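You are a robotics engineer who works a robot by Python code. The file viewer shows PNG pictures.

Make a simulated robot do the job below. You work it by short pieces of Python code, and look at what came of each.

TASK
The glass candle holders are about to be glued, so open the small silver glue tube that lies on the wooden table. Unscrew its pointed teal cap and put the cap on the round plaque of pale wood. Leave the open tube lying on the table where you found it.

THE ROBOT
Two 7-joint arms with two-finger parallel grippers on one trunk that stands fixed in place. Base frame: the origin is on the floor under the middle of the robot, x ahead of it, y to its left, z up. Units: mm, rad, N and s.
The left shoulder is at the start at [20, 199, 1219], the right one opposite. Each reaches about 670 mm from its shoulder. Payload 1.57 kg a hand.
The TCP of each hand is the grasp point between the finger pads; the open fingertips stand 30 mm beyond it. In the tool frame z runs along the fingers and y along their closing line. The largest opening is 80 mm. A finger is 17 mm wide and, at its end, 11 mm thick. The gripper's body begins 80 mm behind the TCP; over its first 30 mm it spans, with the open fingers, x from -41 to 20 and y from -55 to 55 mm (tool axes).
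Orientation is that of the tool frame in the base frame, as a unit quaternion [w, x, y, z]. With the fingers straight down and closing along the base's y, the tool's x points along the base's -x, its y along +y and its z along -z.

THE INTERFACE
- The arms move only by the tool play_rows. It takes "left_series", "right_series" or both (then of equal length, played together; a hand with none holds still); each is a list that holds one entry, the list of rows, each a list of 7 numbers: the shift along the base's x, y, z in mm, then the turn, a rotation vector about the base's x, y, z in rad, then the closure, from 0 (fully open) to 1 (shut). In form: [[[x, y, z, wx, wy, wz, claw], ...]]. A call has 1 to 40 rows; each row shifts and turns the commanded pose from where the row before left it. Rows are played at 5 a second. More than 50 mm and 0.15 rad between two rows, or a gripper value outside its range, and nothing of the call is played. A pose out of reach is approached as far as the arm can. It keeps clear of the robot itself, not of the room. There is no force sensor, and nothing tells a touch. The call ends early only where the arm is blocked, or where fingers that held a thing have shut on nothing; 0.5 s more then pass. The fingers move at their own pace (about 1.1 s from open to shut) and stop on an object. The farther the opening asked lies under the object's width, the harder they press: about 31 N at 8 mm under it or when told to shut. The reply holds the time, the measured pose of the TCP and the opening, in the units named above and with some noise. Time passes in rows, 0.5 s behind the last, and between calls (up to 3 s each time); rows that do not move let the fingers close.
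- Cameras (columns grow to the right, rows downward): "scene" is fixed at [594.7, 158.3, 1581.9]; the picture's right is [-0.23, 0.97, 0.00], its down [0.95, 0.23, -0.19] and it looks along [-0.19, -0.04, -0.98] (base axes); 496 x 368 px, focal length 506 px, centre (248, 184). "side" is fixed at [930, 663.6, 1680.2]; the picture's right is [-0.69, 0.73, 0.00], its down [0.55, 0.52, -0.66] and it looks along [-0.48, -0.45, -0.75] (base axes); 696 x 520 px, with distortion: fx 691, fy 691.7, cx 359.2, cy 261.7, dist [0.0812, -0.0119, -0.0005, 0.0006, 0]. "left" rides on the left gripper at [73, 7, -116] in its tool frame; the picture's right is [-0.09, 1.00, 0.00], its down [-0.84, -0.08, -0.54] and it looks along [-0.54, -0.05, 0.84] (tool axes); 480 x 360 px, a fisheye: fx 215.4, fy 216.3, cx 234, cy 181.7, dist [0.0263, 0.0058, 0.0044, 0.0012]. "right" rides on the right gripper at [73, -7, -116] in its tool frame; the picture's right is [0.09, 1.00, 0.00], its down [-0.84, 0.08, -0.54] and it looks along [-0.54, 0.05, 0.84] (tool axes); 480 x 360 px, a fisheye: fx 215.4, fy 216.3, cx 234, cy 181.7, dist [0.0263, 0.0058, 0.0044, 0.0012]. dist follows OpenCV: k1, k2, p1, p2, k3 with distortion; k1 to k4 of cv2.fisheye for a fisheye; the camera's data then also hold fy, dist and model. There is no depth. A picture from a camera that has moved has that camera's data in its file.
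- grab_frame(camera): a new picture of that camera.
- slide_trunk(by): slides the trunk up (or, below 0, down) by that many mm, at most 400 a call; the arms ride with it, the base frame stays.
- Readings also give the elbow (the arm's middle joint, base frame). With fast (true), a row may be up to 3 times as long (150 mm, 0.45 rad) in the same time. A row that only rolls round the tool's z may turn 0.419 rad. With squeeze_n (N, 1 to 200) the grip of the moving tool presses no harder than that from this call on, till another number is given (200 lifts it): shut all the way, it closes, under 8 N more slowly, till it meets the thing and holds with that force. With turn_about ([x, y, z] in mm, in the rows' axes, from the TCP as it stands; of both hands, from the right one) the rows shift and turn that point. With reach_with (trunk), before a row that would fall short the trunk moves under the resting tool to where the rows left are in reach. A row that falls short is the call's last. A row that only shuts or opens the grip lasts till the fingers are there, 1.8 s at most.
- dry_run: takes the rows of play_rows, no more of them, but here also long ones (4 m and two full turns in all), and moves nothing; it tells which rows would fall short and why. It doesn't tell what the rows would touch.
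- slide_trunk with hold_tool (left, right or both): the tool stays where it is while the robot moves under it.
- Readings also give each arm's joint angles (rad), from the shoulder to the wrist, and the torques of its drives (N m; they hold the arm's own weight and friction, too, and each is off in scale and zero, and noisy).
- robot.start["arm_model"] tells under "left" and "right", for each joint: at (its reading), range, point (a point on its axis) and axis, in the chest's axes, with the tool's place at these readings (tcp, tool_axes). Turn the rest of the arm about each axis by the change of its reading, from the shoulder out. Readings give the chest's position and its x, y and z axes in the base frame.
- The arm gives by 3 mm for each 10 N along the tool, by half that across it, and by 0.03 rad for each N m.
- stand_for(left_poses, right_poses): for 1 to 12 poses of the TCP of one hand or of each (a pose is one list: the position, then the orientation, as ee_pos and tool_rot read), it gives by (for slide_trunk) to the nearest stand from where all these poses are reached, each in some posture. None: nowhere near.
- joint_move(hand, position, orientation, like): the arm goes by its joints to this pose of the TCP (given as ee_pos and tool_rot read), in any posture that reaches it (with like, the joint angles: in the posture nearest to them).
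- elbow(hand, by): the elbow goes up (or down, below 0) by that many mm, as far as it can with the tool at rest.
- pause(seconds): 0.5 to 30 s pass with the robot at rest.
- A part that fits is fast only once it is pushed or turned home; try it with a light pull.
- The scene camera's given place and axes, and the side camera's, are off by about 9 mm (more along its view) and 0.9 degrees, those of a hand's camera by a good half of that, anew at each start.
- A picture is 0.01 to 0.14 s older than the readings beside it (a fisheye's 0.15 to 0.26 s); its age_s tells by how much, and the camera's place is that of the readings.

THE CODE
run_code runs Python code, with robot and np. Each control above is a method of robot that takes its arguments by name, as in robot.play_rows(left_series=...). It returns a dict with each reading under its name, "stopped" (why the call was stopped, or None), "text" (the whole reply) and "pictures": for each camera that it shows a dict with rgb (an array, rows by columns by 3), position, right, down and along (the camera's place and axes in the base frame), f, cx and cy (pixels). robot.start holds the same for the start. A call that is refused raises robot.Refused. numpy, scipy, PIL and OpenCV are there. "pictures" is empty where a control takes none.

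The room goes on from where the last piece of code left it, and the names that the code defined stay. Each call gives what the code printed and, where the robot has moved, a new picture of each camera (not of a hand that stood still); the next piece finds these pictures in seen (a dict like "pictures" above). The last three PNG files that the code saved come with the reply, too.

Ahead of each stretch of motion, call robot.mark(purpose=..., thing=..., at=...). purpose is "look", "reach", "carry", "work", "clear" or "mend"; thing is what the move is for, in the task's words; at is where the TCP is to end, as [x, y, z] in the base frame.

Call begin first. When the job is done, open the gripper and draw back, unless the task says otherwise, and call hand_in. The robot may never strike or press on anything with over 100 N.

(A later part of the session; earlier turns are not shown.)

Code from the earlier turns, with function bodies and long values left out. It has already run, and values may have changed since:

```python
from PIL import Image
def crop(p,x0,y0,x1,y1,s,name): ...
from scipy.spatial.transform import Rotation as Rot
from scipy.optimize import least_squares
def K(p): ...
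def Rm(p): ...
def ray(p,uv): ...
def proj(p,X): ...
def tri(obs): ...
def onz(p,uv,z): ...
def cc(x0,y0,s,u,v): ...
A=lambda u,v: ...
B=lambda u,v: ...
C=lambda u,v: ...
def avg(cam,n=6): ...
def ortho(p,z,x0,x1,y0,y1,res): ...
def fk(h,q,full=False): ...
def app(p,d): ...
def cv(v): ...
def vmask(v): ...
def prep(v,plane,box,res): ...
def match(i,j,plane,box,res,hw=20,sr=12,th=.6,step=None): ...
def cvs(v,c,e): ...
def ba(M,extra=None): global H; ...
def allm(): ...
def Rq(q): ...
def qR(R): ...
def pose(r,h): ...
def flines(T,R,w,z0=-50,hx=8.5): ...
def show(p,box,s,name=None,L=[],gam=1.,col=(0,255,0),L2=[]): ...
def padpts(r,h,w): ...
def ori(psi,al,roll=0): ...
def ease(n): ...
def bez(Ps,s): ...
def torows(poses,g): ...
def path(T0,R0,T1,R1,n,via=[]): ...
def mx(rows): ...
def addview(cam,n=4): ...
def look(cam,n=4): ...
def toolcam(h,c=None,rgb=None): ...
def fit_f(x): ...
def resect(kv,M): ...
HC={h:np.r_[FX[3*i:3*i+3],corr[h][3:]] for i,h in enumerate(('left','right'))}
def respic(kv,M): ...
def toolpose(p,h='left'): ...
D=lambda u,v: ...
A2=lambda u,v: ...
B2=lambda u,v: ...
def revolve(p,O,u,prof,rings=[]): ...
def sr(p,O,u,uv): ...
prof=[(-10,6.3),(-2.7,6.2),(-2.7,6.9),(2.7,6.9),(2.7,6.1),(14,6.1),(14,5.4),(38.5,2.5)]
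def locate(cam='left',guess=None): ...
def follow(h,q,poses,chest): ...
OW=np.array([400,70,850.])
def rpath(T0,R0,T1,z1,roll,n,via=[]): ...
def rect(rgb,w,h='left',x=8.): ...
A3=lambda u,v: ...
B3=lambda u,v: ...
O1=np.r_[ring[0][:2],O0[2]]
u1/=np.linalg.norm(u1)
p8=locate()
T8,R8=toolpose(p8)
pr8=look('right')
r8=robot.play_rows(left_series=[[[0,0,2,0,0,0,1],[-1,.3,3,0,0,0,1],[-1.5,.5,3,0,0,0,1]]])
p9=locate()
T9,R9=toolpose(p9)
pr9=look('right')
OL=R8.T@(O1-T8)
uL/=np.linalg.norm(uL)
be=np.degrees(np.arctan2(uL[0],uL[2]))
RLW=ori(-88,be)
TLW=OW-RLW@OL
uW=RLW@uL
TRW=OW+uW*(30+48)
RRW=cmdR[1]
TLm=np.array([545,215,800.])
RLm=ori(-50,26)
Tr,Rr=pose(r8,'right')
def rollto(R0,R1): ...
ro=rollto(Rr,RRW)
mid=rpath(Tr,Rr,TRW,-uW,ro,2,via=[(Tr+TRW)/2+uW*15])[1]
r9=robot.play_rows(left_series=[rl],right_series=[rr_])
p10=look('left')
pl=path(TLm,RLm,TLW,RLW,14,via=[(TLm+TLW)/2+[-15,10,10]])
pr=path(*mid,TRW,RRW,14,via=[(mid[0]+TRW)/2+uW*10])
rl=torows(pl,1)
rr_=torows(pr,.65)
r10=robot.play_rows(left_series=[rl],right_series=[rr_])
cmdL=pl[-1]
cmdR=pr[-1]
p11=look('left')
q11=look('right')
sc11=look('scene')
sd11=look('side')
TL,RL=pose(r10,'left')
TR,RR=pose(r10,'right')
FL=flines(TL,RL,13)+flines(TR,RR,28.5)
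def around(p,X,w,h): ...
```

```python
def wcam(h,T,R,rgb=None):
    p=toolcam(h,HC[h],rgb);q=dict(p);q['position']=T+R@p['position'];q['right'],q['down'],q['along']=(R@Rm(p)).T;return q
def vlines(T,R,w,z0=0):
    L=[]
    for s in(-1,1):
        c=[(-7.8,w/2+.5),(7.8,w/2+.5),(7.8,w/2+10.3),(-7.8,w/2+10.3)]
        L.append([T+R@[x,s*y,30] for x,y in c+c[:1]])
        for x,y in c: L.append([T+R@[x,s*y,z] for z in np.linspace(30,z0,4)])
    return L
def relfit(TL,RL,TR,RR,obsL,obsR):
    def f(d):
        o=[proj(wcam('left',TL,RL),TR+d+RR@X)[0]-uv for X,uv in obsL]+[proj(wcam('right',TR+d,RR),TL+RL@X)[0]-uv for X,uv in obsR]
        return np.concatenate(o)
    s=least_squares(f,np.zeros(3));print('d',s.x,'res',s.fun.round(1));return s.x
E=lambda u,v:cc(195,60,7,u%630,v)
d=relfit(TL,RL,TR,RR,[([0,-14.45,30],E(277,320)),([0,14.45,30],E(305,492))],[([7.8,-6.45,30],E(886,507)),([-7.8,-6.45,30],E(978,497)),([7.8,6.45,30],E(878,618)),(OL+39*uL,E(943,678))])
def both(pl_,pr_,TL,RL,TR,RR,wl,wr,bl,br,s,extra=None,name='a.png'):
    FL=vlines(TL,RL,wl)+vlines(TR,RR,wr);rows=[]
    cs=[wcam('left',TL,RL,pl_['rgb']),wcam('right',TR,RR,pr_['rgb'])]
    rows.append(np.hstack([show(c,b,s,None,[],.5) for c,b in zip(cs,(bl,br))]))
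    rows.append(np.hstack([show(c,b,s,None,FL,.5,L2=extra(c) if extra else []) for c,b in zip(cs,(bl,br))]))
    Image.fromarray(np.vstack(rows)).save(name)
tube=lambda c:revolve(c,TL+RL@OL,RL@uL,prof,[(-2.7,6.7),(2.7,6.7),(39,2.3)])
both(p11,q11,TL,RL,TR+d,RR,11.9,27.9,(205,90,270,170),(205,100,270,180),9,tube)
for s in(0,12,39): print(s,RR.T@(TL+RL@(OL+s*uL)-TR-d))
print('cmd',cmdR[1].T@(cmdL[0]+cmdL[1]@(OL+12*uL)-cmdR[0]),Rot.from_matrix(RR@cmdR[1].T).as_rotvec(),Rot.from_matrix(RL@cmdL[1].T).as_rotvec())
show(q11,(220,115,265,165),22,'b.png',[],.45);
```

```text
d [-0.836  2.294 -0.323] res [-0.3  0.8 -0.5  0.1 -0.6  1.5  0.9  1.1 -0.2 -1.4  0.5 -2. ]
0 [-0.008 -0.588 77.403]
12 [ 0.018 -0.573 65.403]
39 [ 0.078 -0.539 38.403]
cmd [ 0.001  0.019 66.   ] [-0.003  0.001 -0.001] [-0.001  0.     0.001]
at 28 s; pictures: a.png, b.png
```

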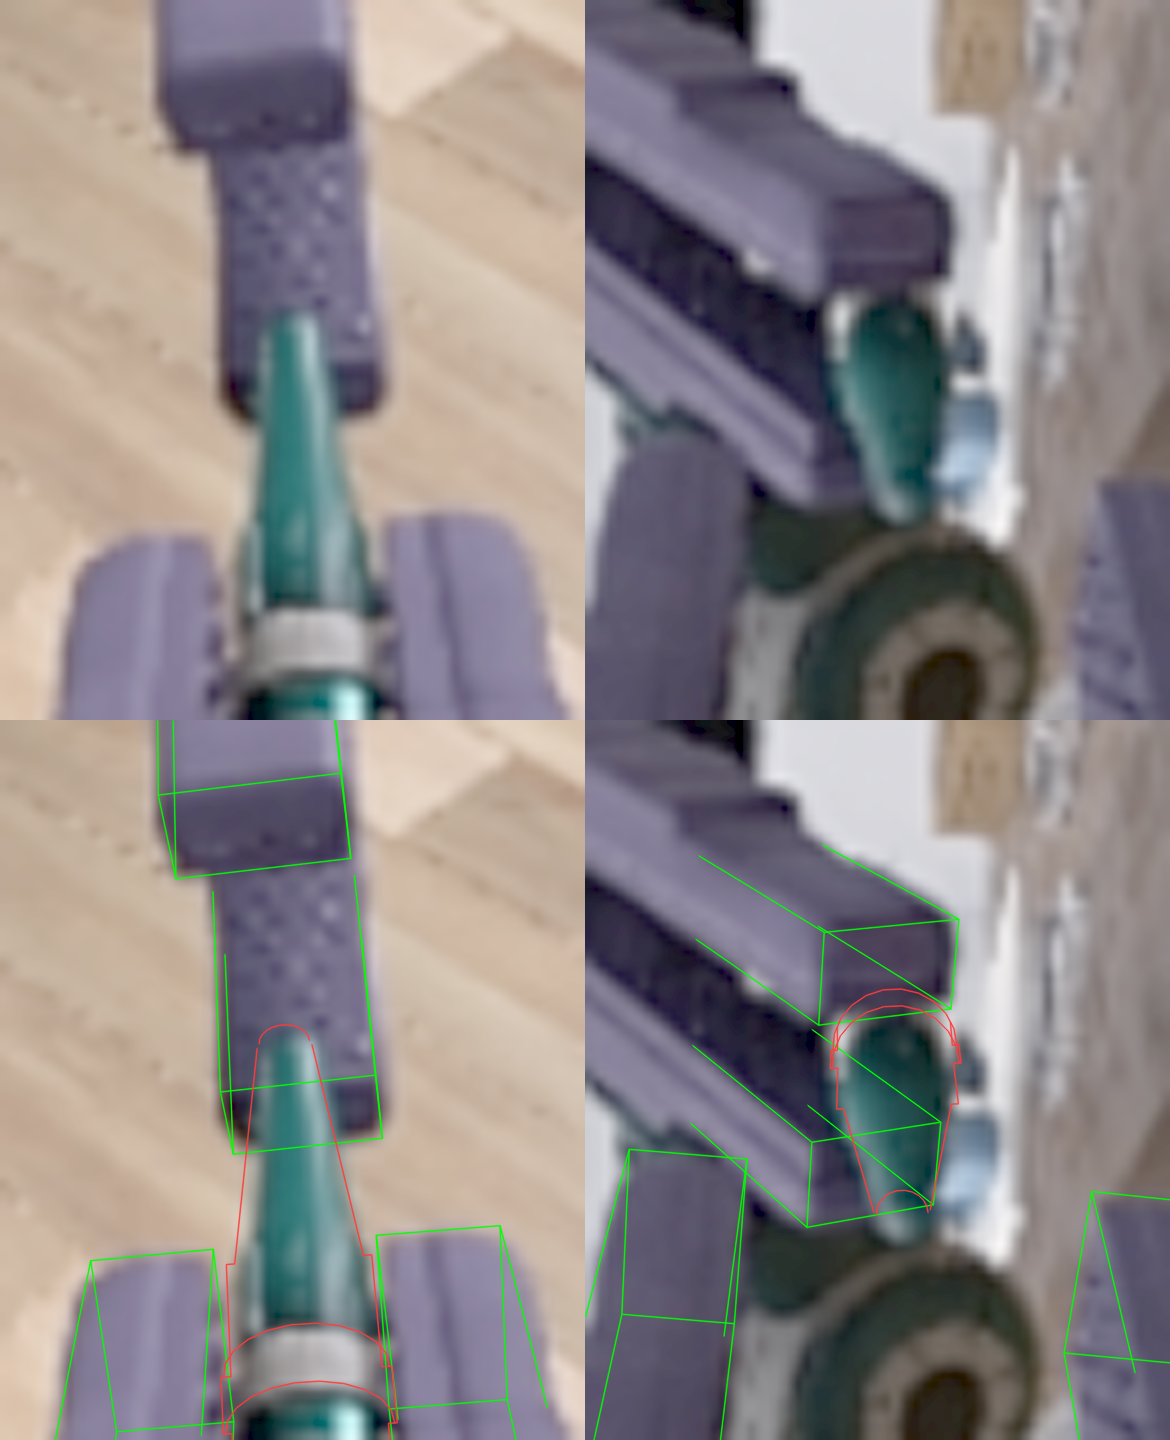

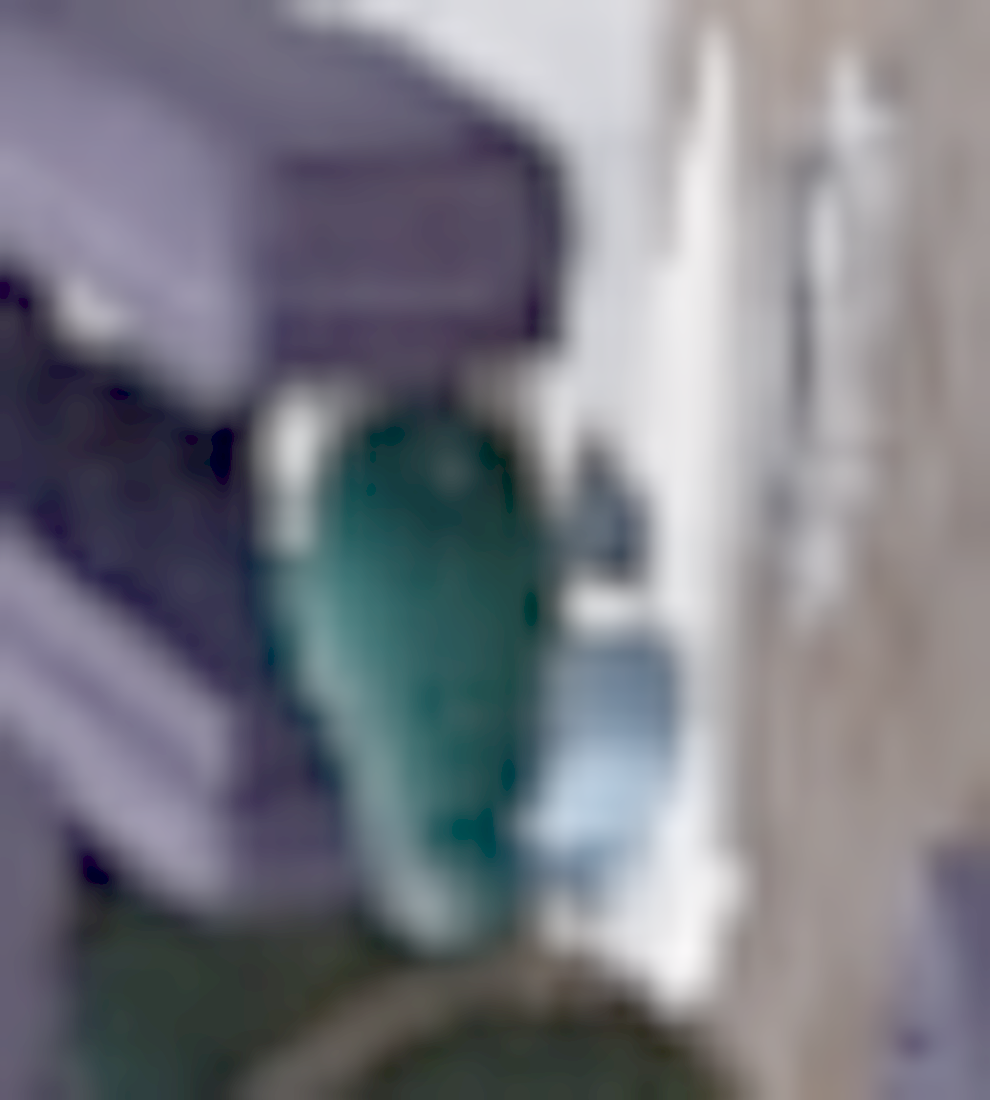

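```python
def rollpath(T0,R0,dT,roll,n):
    return [(T0+dT*s,R0@Rot.from_rotvec([0,0,roll*s]).as_matrix()) for s in ease(n)]
T0_,R0_=cmdR
pr=rollpath(T0_,R0_,R0_@[0,-.5,34],2.5,23)
rr_=torows(pr,.72);print(mx(rr_))
d=robot.dry_run(right_series=[rr_]);print(d['text'])
if d['text'].startswith('every row'):
    robot.mark(purpose='reach',thing='teal cap',at=[float(v) for v in (T0_+R0_@[0,0,36.4]).round()])
    r11=robot.play_rows(right_series=[rr_]);print(r11['text']);cmdR=pr[-1]
    p12=look('left');q12=look('right');sc12=look('scene')
    dR=np.array([0,.6,-.6])
    TL,RL=cmdL;TR,RR=cmdR[0]+dR,pose(r11,'right')[1]
    both(p12,q12,TL,RL,TR,RR,11.9,r11['right_gripper_width'],(205,110,275,185),(205,120,275,195),9,tube)
    show(sc12,around(sc12,OW+20*uW,45,25),13,'b.png',[],.6)
```

```text
(23, np.float64(1.9699862827513603), np.float64(0.1448362720403025))
every row is in reach
time_s: 32.6
left_ee_pos: [397.7, 92.6, 866.6]
left_tool_rot: [0.354, 0.619, -0.597, 0.367]
left_gripper_width: 11.9
left_joint angles: [0.984, 0.513, -0.325, 1.438, 1.735, -1.667, 2.309]
left_joint torques: [9.44, 1.79, 3.11, 1.81, 0.57, 0.66, -0.07]
left_elbow: [211.9, 308.3, 843.1]
right_ee_pos: [400.2, 28.1, 851.1]
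right_tool_rot: [0.201, -0.225, 0.672, 0.677]
right_gripper_width: 22.0
right_joint angles: [1.215, 0.567, -1.344, 1.3, -0.258, 0.901, 2.466]
right_joint torques: [9.39, 0.83, 4.2, 1.15, 0.73, 0.02, 0.01]
right_elbow: [223.2, -307.0, 870.6]
right joints allow a turn about the tool's z of: [1.047, -5.934]
trunk travel left (down, up): [-315.0, 925.0]
chest position: [0.0, -0.1, 939.4]
chest axes: [[1.0, 0.0, 0.0001], [0.0, 1.0, 0.0], [-0.0001, 0.0, 1.0]]
at 33 s; pictures: scene, right, side, a.png, b.png
```

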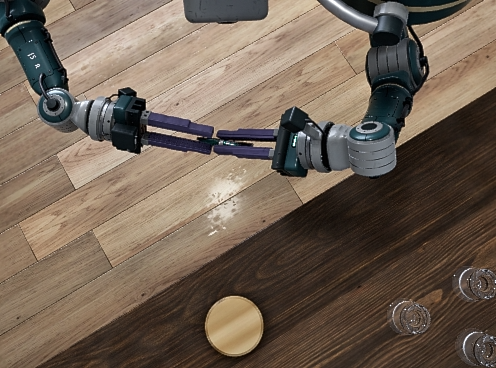

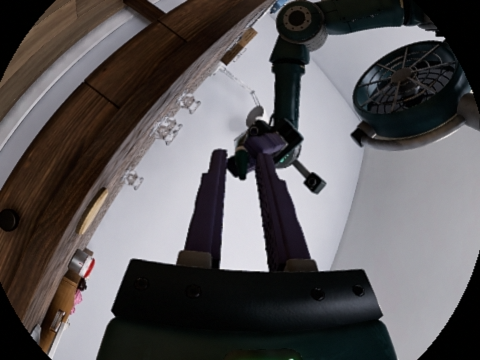

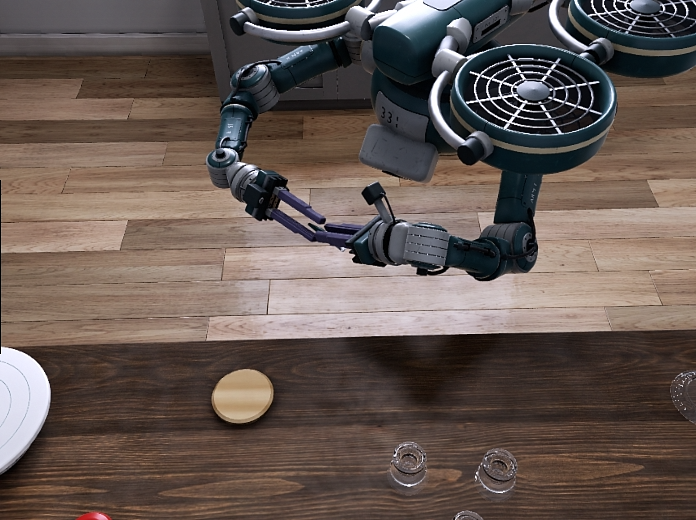

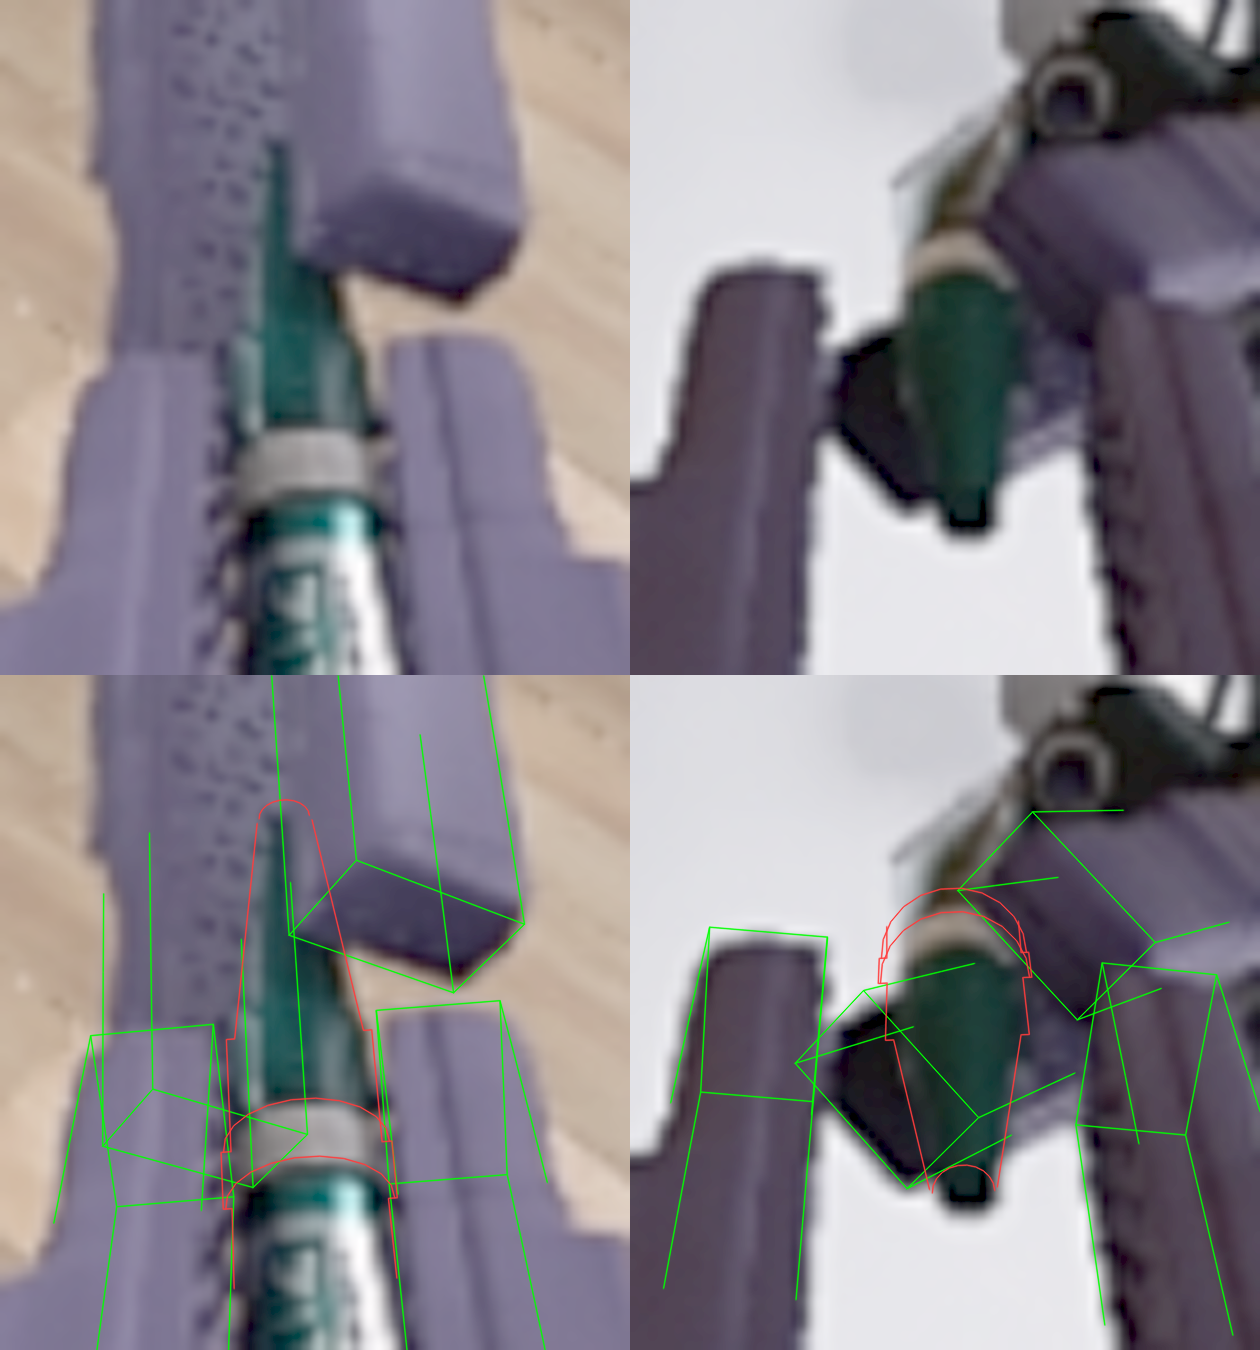

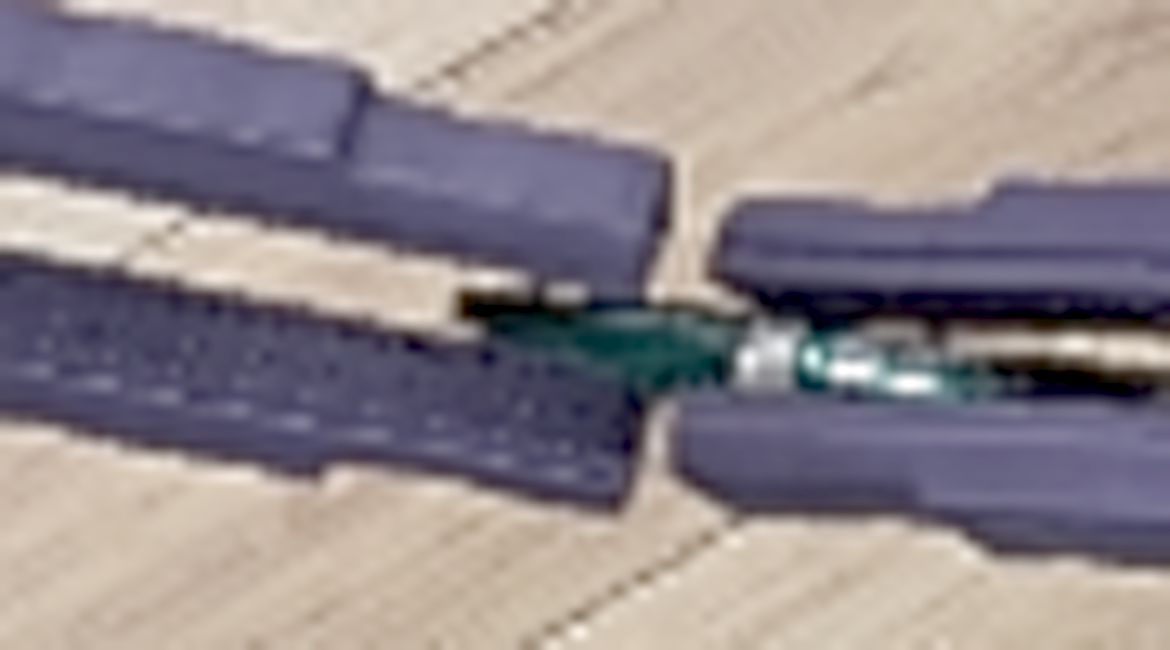

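```python
pr=rollpath(*cmdR,cmdR[1]@[0,.2,2.7],.3,3)
rr_=torows(pr,.72)+[[0,0,0,0,0,0,1]]
r12=robot.play_rows(right_series=[rr_],squeeze_n=10);print(r12['text']);cmdR=pr[-1]
p13=look('left');q13=look('right');sc13=look('scene')
def pair(ps,qs,name='a.png'):
    Image.fromarray(np.vstack([np.hstack([show(p,(210,115,275,240),6,None,[],.5) for p in ps]),np.hstack([show(q,(210,120,275,195),6,None,[],.45) for q in qs])])).save(name)
pair([p12,p13],[q12,q13])
show(sc13,around(sc13,OW+20*uW,45,25),13,'b.png',[],.6);
```

```text
time_s: 34.8
left_ee_pos: [397.6, 92.6, 866.5]
left_tool_rot: [0.354, 0.62, -0.596, 0.367]
left_gripper_width: 11.9
left_joint angles: [0.984, 0.513, -0.325, 1.438, 1.735, -1.667, 2.309]
left_joint torques: [9.62, 1.76, 3.31, 2.16, 0.57, 0.67, -0.05]
left_elbow: [211.9, 308.3, 843.1]
right_ee_pos: [400.6, 32.0, 850.4]
right_tool_rot: [0.098, -0.122, 0.697, 0.7]
right_gripper_width: 11.3
right_joint angles: [1.255, 0.565, -1.414, 1.299, -0.185, 0.887, 2.721]
right_joint torques: [9.27, -0.12, 4.46, 0.38, 0.59, 0.15, -0.03]
right_elbow: [226.3, -306.7, 873.9]
right joints allow a turn about the tool's z of: [0.698, -6.283]
trunk travel left (down, up): [-315.0, 925.0]
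chest position: [-0.1, -0.1, 939.4]
chest axes: [[1.0, 0.0, 0.0], [0.0, 1.0, 0.0], [0.0, 0.0, 1.0]]
at 35 s; pictures: scene, right, side, a.png, b.png
```

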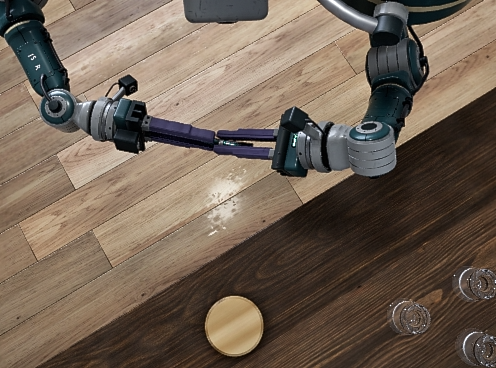

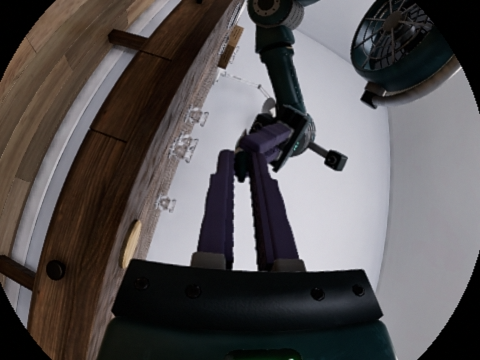

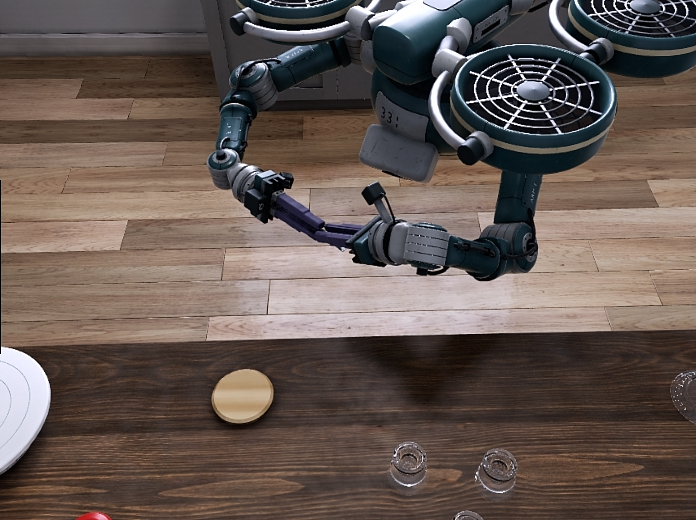

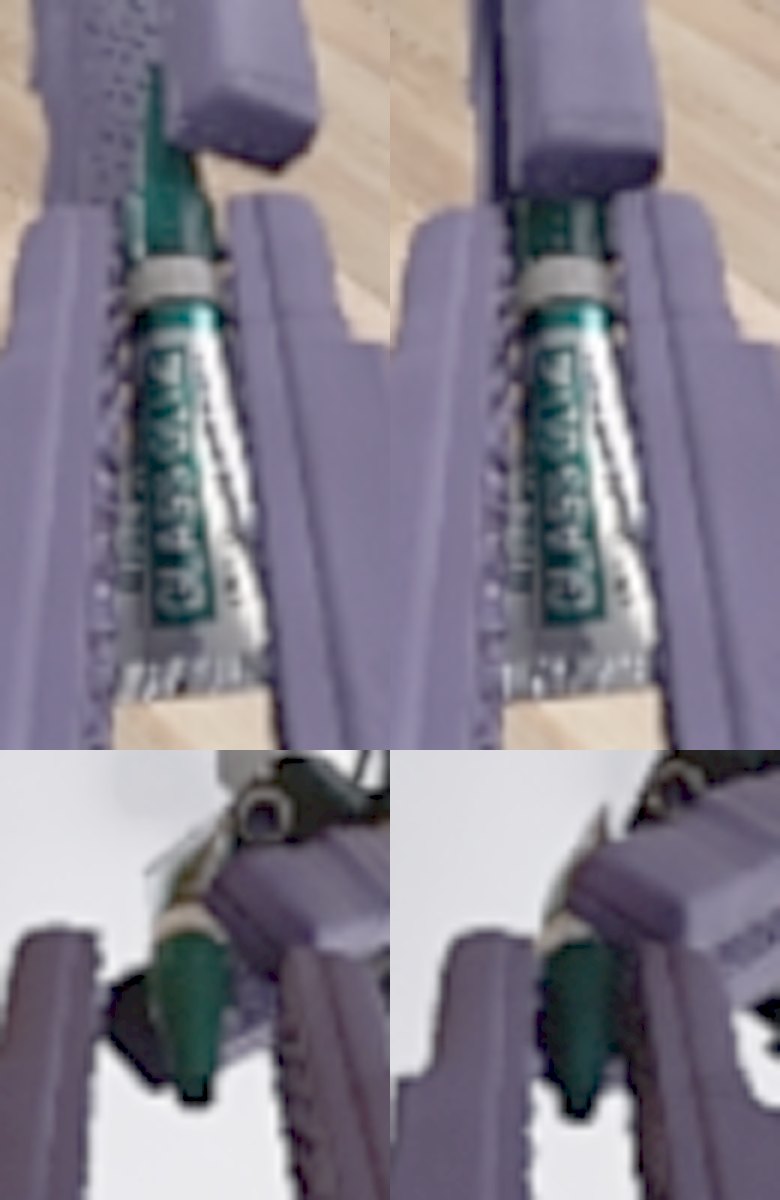

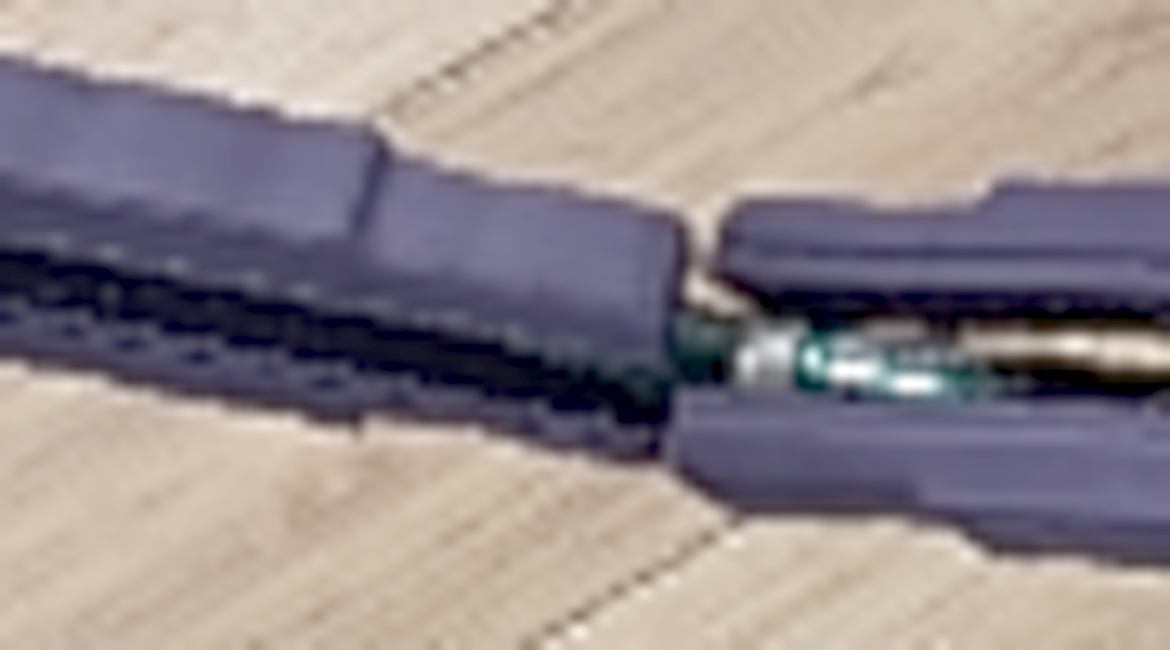

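```python
robot.mark(purpose='work',thing='teal cap',at=[float(v) for v in cmdR[0].round()])
pr=rollpath(*cmdR,cmdR[1]@[0,0,-.1],-.35,3)
r13=robot.play_rows(right_series=[torows(pr,1)]);print(r13['text']);cmdR=pr[-1]
p14=look('left');q14=look('right')
pair([p13,p14],[q13,q14])
```

```text
time_s: 35.8
left_ee_pos: [397.6, 92.6, 866.6]
left_tool_rot: [0.354, 0.619, -0.597, 0.368]
left_gripper_width: 11.9
left_joint angles: [0.984, 0.513, -0.325, 1.44, 1.735, -1.665, 2.309]
left_joint torques: [9.48, 2.14, 3.15, 1.72, 0.54, 0.63, -0.04]
left_elbow: [211.9, 308.3, 843.1]
right_ee_pos: [400.8, 32.0, 850.1]
right_tool_rot: [0.218, -0.239, 0.665, 0.673]
right_gripper_width: 11.3
right_joint angles: [1.206, 0.557, -1.333, 1.297, -0.265, 0.895, 2.421]
right_joint torques: [8.82, -0.23, 4.69, 0.63, 0.78, 0.2, -0.06]
right_elbow: [223.2, -303.1, 868.3]
right joints allow a turn about the tool's z of: [1.047, -5.934]
trunk travel left (down, up): [-315.0, 925.0]
chest position: [-0.1, -0.1, 939.4]
chest axes: [[1.0, 0.0, 0.0], [0.0, 1.0, 0.0], [0.0, 0.0, 1.0]]
at 36 s; pictures: scene, right, side, a.png
```

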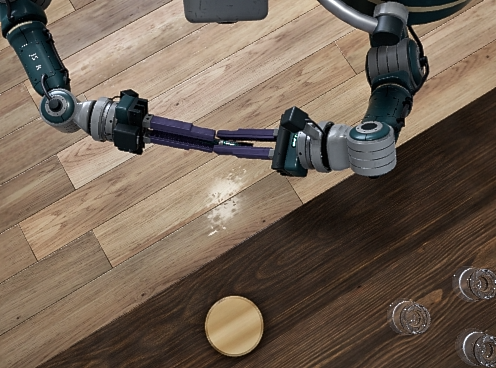

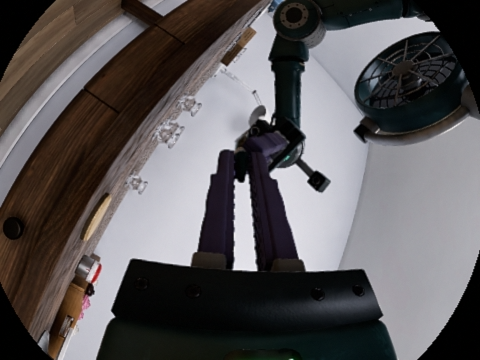

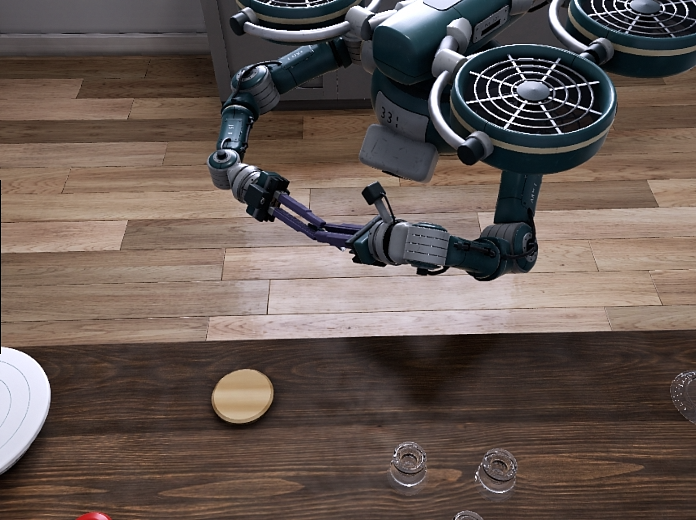

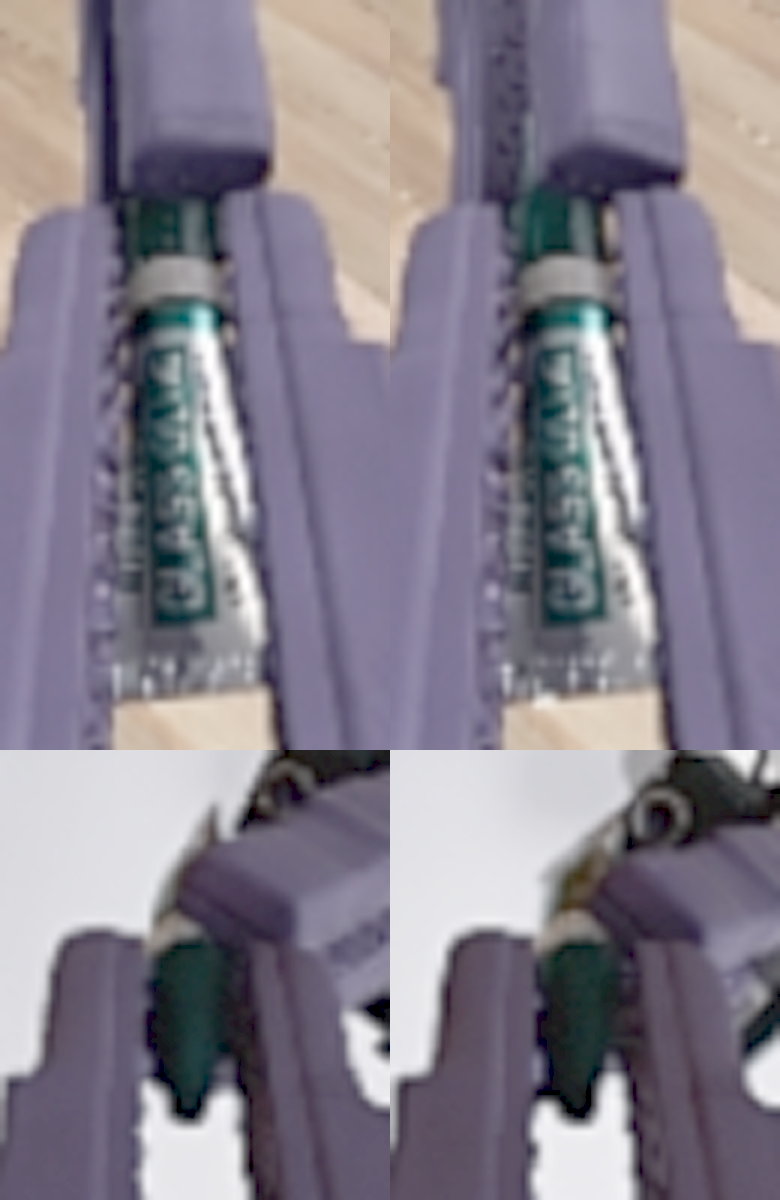

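```python
def rollpath2(T0,R0,dT,roll,n):
    v=np.ones(n);v[0]=v[-1]=.5;ss=np.r_[0,np.cumsum(v)/v.sum()]
    return [(T0+dT*s,R0@Rot.from_rotvec([0,0,roll*s]).as_matrix()) for s in ss]
pr=rollpath2(*cmdR,cmdR[1]@[0,0,-.8],-2.35,17)
r14=robot.play_rows(right_series=[torows(pr,1)]);print(r14['text']);cmdR=pr[-1]
p15=look('left');q15=look('right')
pair([p13,p14,p15],[q13,q14,q15])
```

```text
time_s: 39.7
left_ee_pos: [397.0, 92.9, 866.2]
left_tool_rot: [0.354, 0.62, -0.598, 0.366]
left_gripper_width: 11.9
left_joint angles: [0.984, 0.513, -0.325, 1.438, 1.737, -1.669, 2.309]
left_joint torques: [9.93, 1.9, 4.0, 1.81, 0.43, 1.43, -0.1]
left_elbow: [211.9, 308.3, 843.1]
right_ee_pos: [400.3, 30.0, 850.1]
right_tool_rot: [-0.705, 0.706, -0.036, -0.057]
right_gripper_width: 11.2
right_joint angles: [0.953, 0.447, -0.859, 1.304, -0.771, 1.025, 0.358]
right_joint torques: [7.69, -0.2, 2.72, 3.14, 0.48, 0.52, -0.13]
right_elbow: [210.9, -286.3, 819.9]
right joints allow a turn about the tool's z of: [3.491, -3.491]
trunk travel left (down, up): [-315.0, 925.0]
chest position: [-0.2, -0.1, 939.4]
chest axes: [[1.0, 0.0, -0.0001], [0.0, 1.0, 0.0], [0.0001, 0.0, 1.0]]
at 40 s; pictures: scene, right, side, a.png
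```

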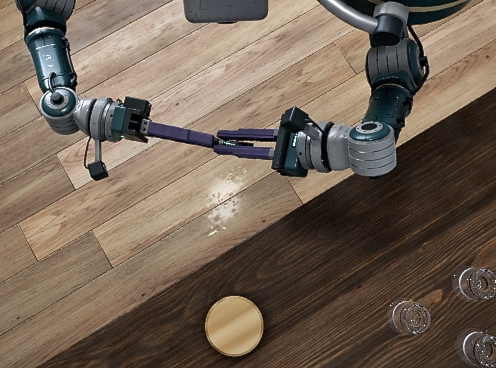

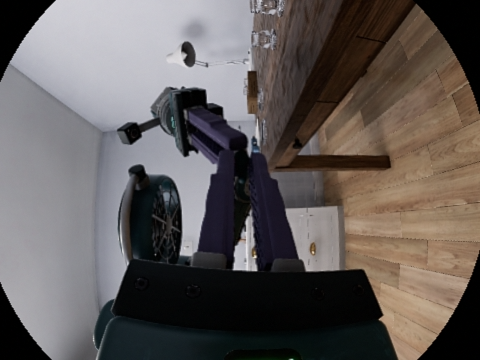

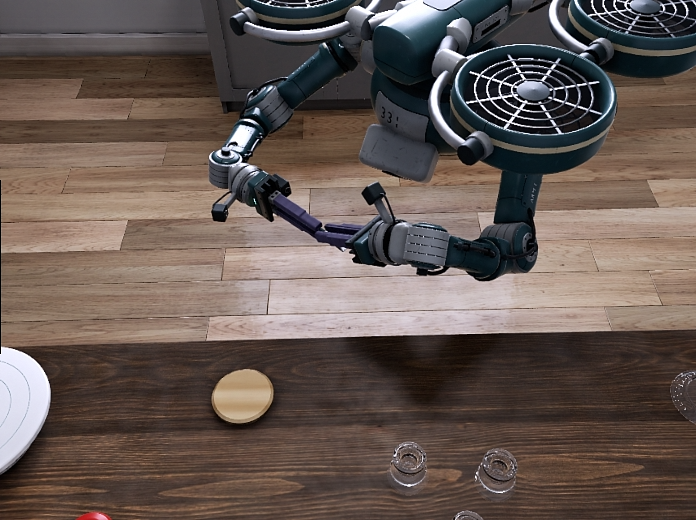

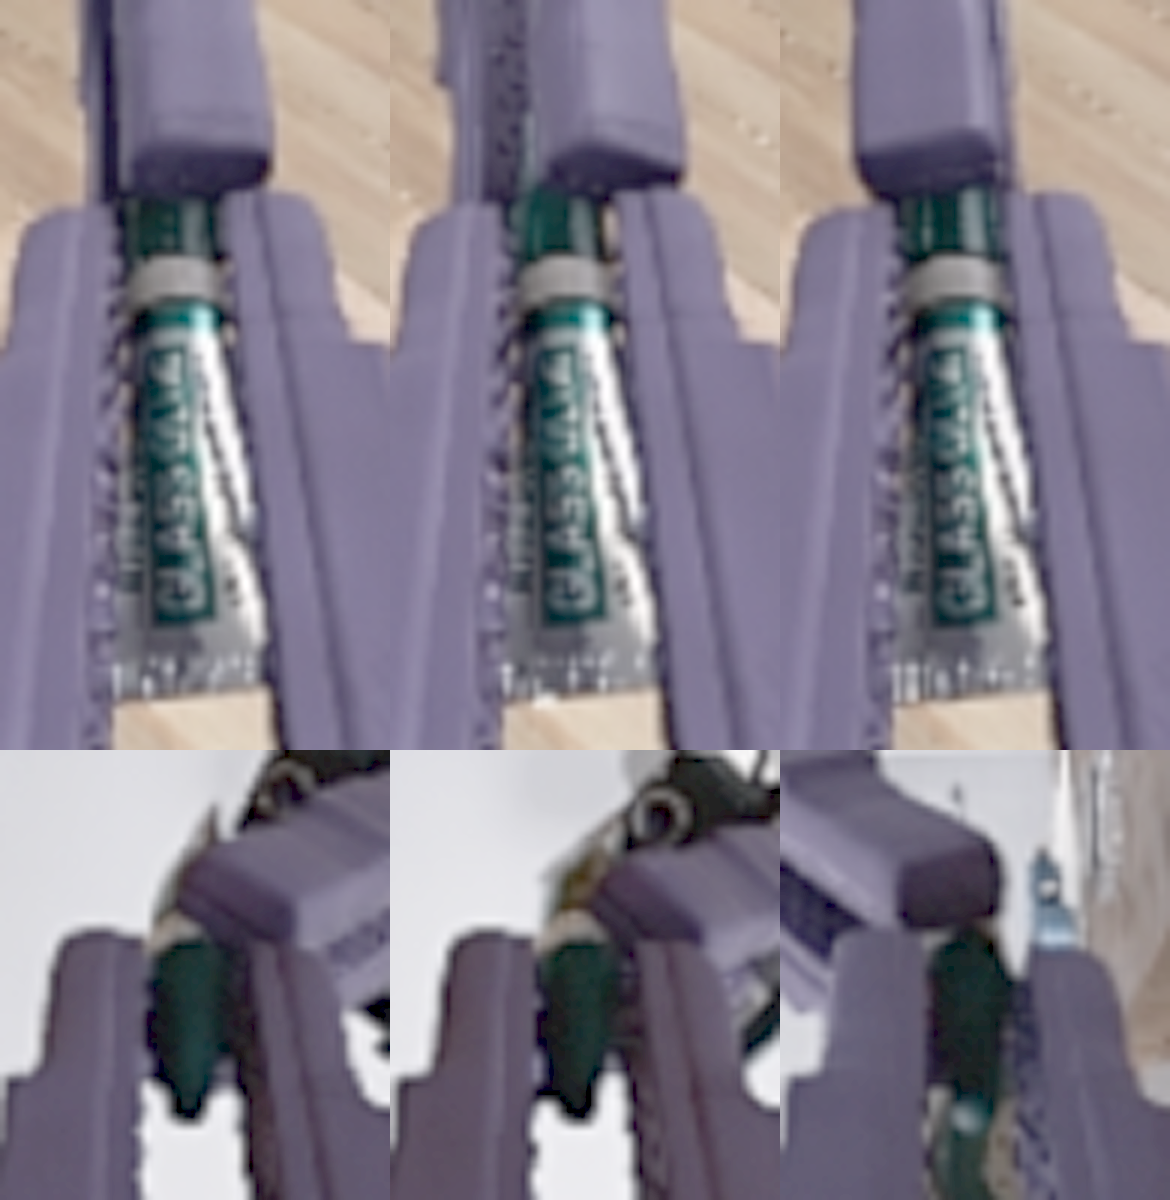

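```python
def jac(h,q,pt):
    t,Rr=fk(h,q);J=np.zeros((6,7));X=t+Rr@pt
    for i in range(7):
        d=np.array(q,float);d[i]+=1e-4;t2,R2=fk(h,d);J[:,i]=np.r_[(t2+R2@pt-X)/1000,Rot.from_matrix(R2@Rr.T).as_rotvec()]/1e-4
    return J
tau0=np.mean([r10['left_joint torques'],r11['left_joint torques']],0);sgm=np.array([.17,.17,.13,.15,.04,.04,.03])
def forceL(r,tau0=tau0):
    J=jac('left',r['left_joint angles'],OL);Am=np.c_[J[:3].T,J[3:].T@uW]/sgm[:,None]
    x=np.linalg.lstsq(Am,-(np.array(r['left_joint torques'])-tau0)/sgm,rcond=None)[0];return x,np.sqrt(np.diag(np.linalg.inv(Am.T@Am)))
for r in(r12,r13,r14): print(forceL(r))
ims=[]
for p,r in((p13,r12),(p14,r13),(p15,r14)):
    RR=pose(r,'right')[1];TR=TL+RL@(OL+41.5*uL);c=wcam('left',TL,RL,p['rgb'])
    ims.append(np.vstack([show(c,(220,130,260,172),12,None,[],.45),show(c,(220,130,260,172),12,None,vlines(TR,RR,11.3),.45)]))
Image.fromarray(np.hstack(ims)).save('a.png')
Image.fromarray(np.hstack([show(q,(222,135,262,190),12,None,[],.35) for q in(q13,q14,q15)])).save('b.png')
sc15=look('scene');Image.fromarray(np.vstack([show(p,around(p,OW+10*uW,30,16),18,None,[],.6) for p in(sc13,sc15)])).save('c.png')
```

```text
(array([ 0.1  , -0.147, -0.318,  0.02 ]), array([0.181, 0.349, 0.22 , 0.033]))
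(array([ 0.039, -0.584, -0.138,  0.055]), array([0.181, 0.349, 0.22 , 0.033]))
(array([-2.713,  0.464, -1.654,  0.001]), array([0.181, 0.349, 0.22 , 0.033]))
at 40 s; pictures: a.png, b.png, c.png
```

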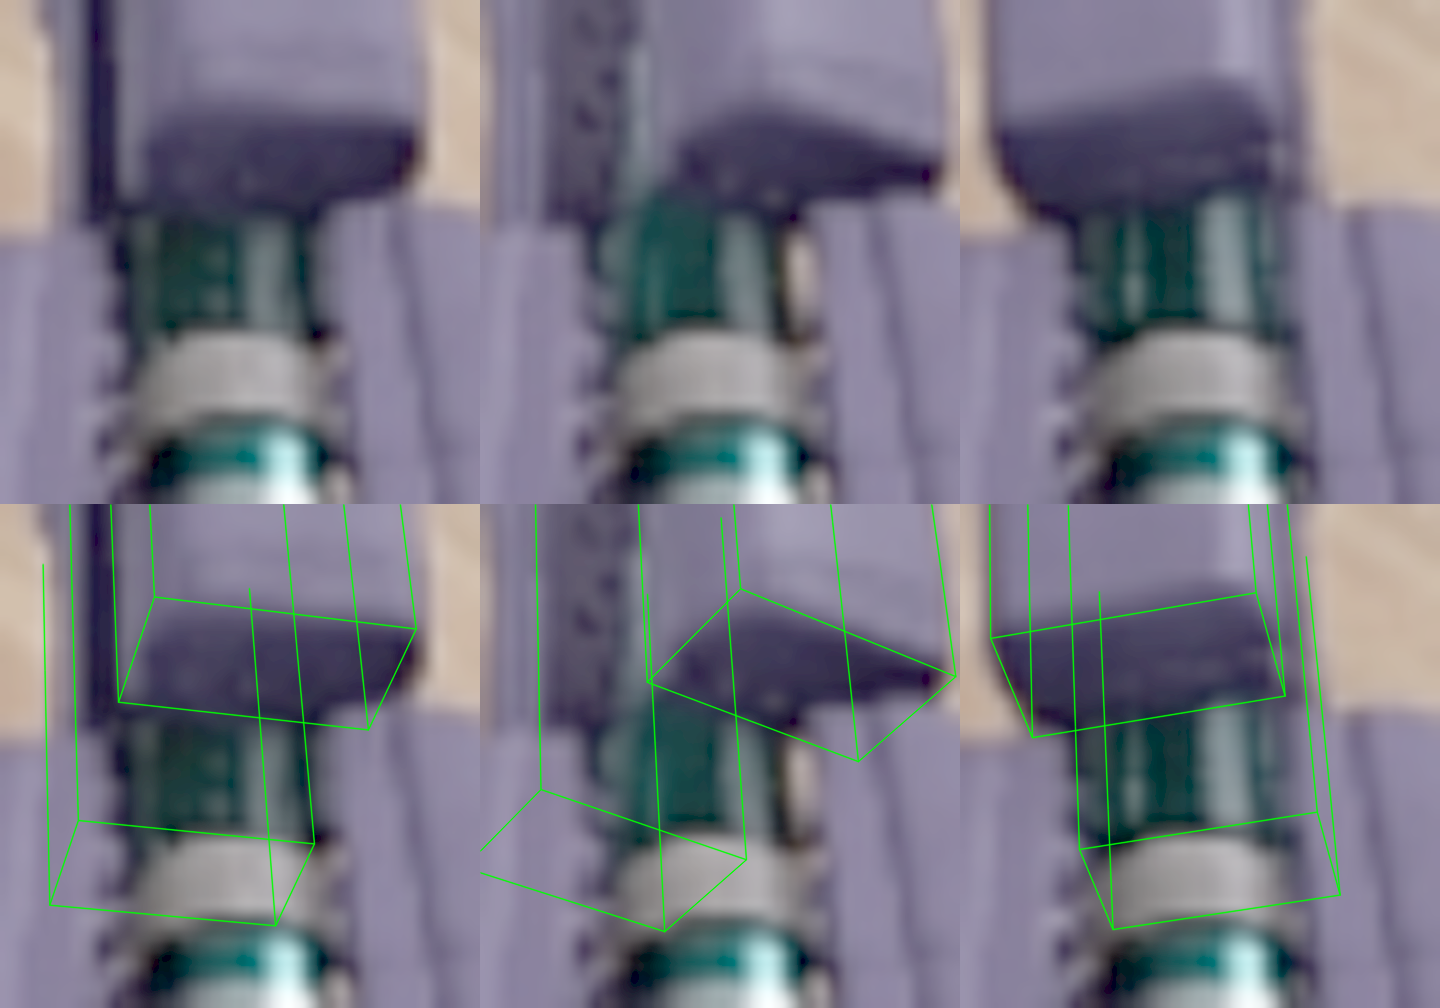

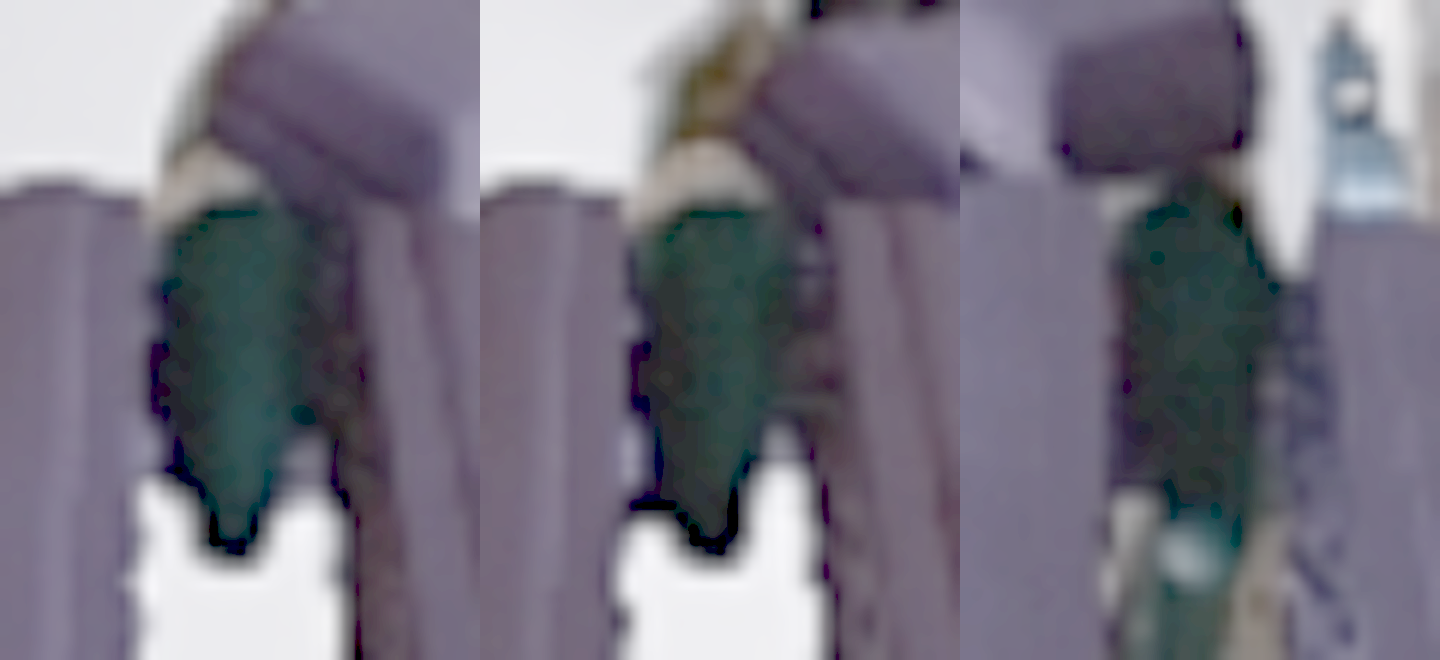

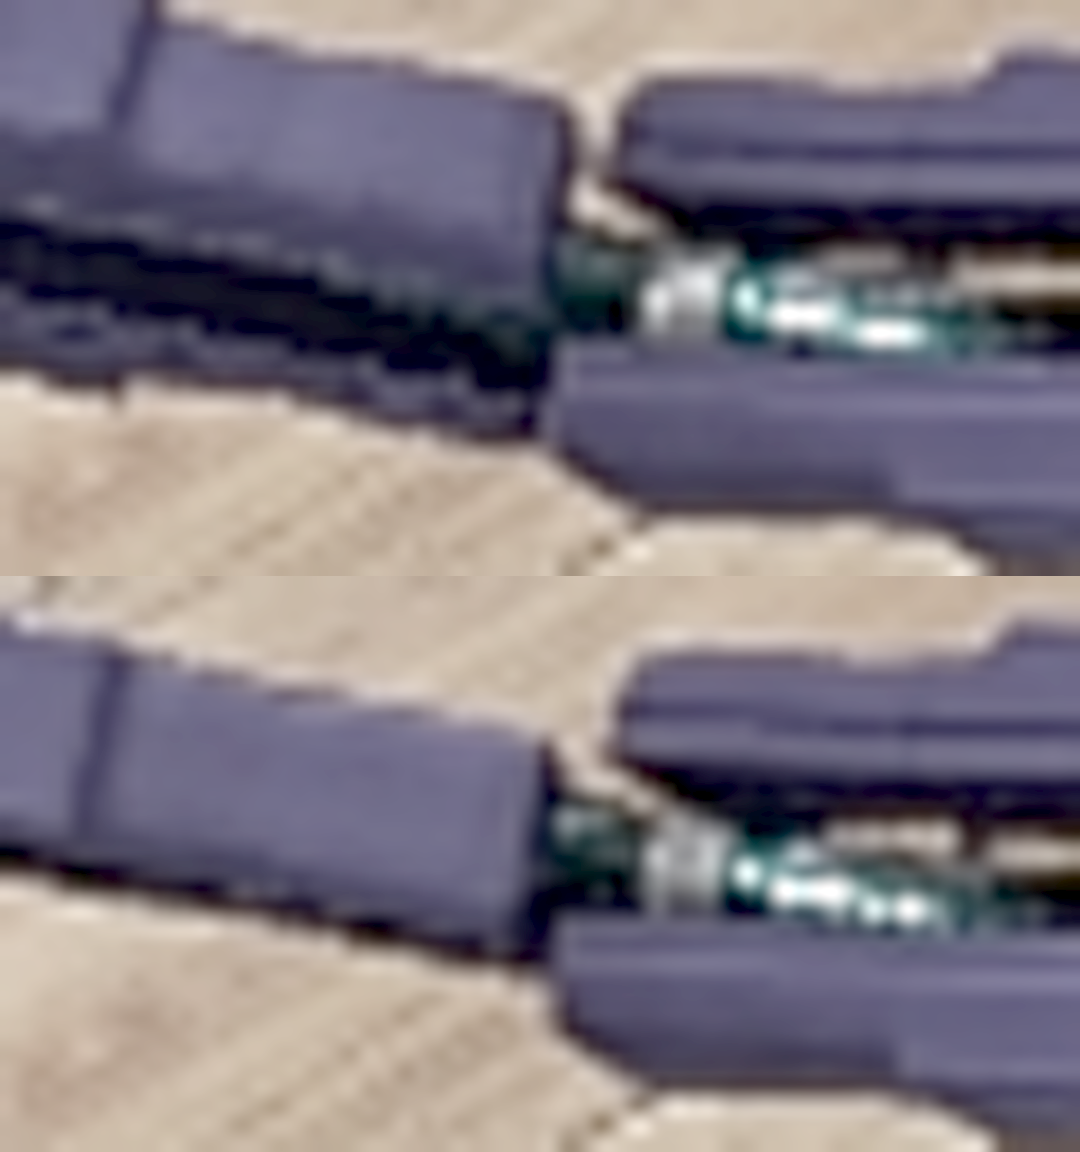

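```python
Rs=pose(r12,'right')[1];Rn=cmdR[1]
e=np.linalg.lstsq((Rn-Rs)[:,:2],np.array([-.7,0,-.4]),rcond=None)[0];e=np.r_[e,0];print(e)
n=23
pr=rollpath2(*cmdR,cmdR[1]@[0,0,-2.0],-3.2,n)
pr=[(T-min(1,i/3)*((R-Rs)@e),R) for i,(T,R) in enumerate(pr)]
rr_=torows(pr,1);print(mx(rr_));d=robot.dry_run(right_series=[rr_]);print(d['text'])
if d['text'].startswith('every row'):
    r15=robot.play_rows(right_series=[rr_]);print(r15['text']);cmdR=pr[-1]
    p16=look('left');q16=look('right');print(forceL(r15))
    pair([p13,p15,p16],[q13,q15,q16])
    sc16=look('scene');Image.fromarray(np.vstack([show(p,around(p,OW+10*uW,30,16),18,None,[],.6) for p in(sc13,sc16)])).save('c.png')
```

```text
[-0.376  0.172  0.   ]
(23, np.float64(0.29680048678865706), np.float64(0.14545454545454592))
every row is in reach
time_s: 44.7
left_ee_pos: [399.9, 92.2, 866.8]
left_tool_rot: [0.353, 0.62, -0.597, 0.367]
left_gripper_width: 11.9
left_joint angles: [0.984, 0.513, -0.325, 1.44, 1.735, -1.667, 2.309]
left_joint torques: [10.48, 1.45, 3.94, 1.87, 0.83, 0.99, -0.1]
left_elbow: [211.9, 308.3, 843.1]
right_ee_pos: [400.0, 29.1, 850.1]
right_tool_rot: [-0.038, 0.014, 0.704, 0.709]
right_gripper_width: 11.2
right_joint angles: [0.782, 0.237, -0.429, 1.3, -1.189, 1.264, -2.677]
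right_joint torques: [7.73, -0.4, 1.83, 2.62, 0.35, -0.04, -0.02]
right_elbow: [203.5, -244.6, 790.4]
right joints allow a turn about the tool's z of: [6.283, -0.349]
trunk travel left (down, up): [-315.0, 925.0]
chest position: [-0.1, -0.2, 939.4]
chest axes: [[1.0, 0.0, 0.0], [0.0, 1.0, -0.0001], [0.0, 0.0001, 1.0]]
(array([-0.181, -0.097, -2.261, -0.012]), array([0.181, 0.349, 0.22 , 0.033]))
at 45 s; pictures: scene, right, side, a.png, c.png
```

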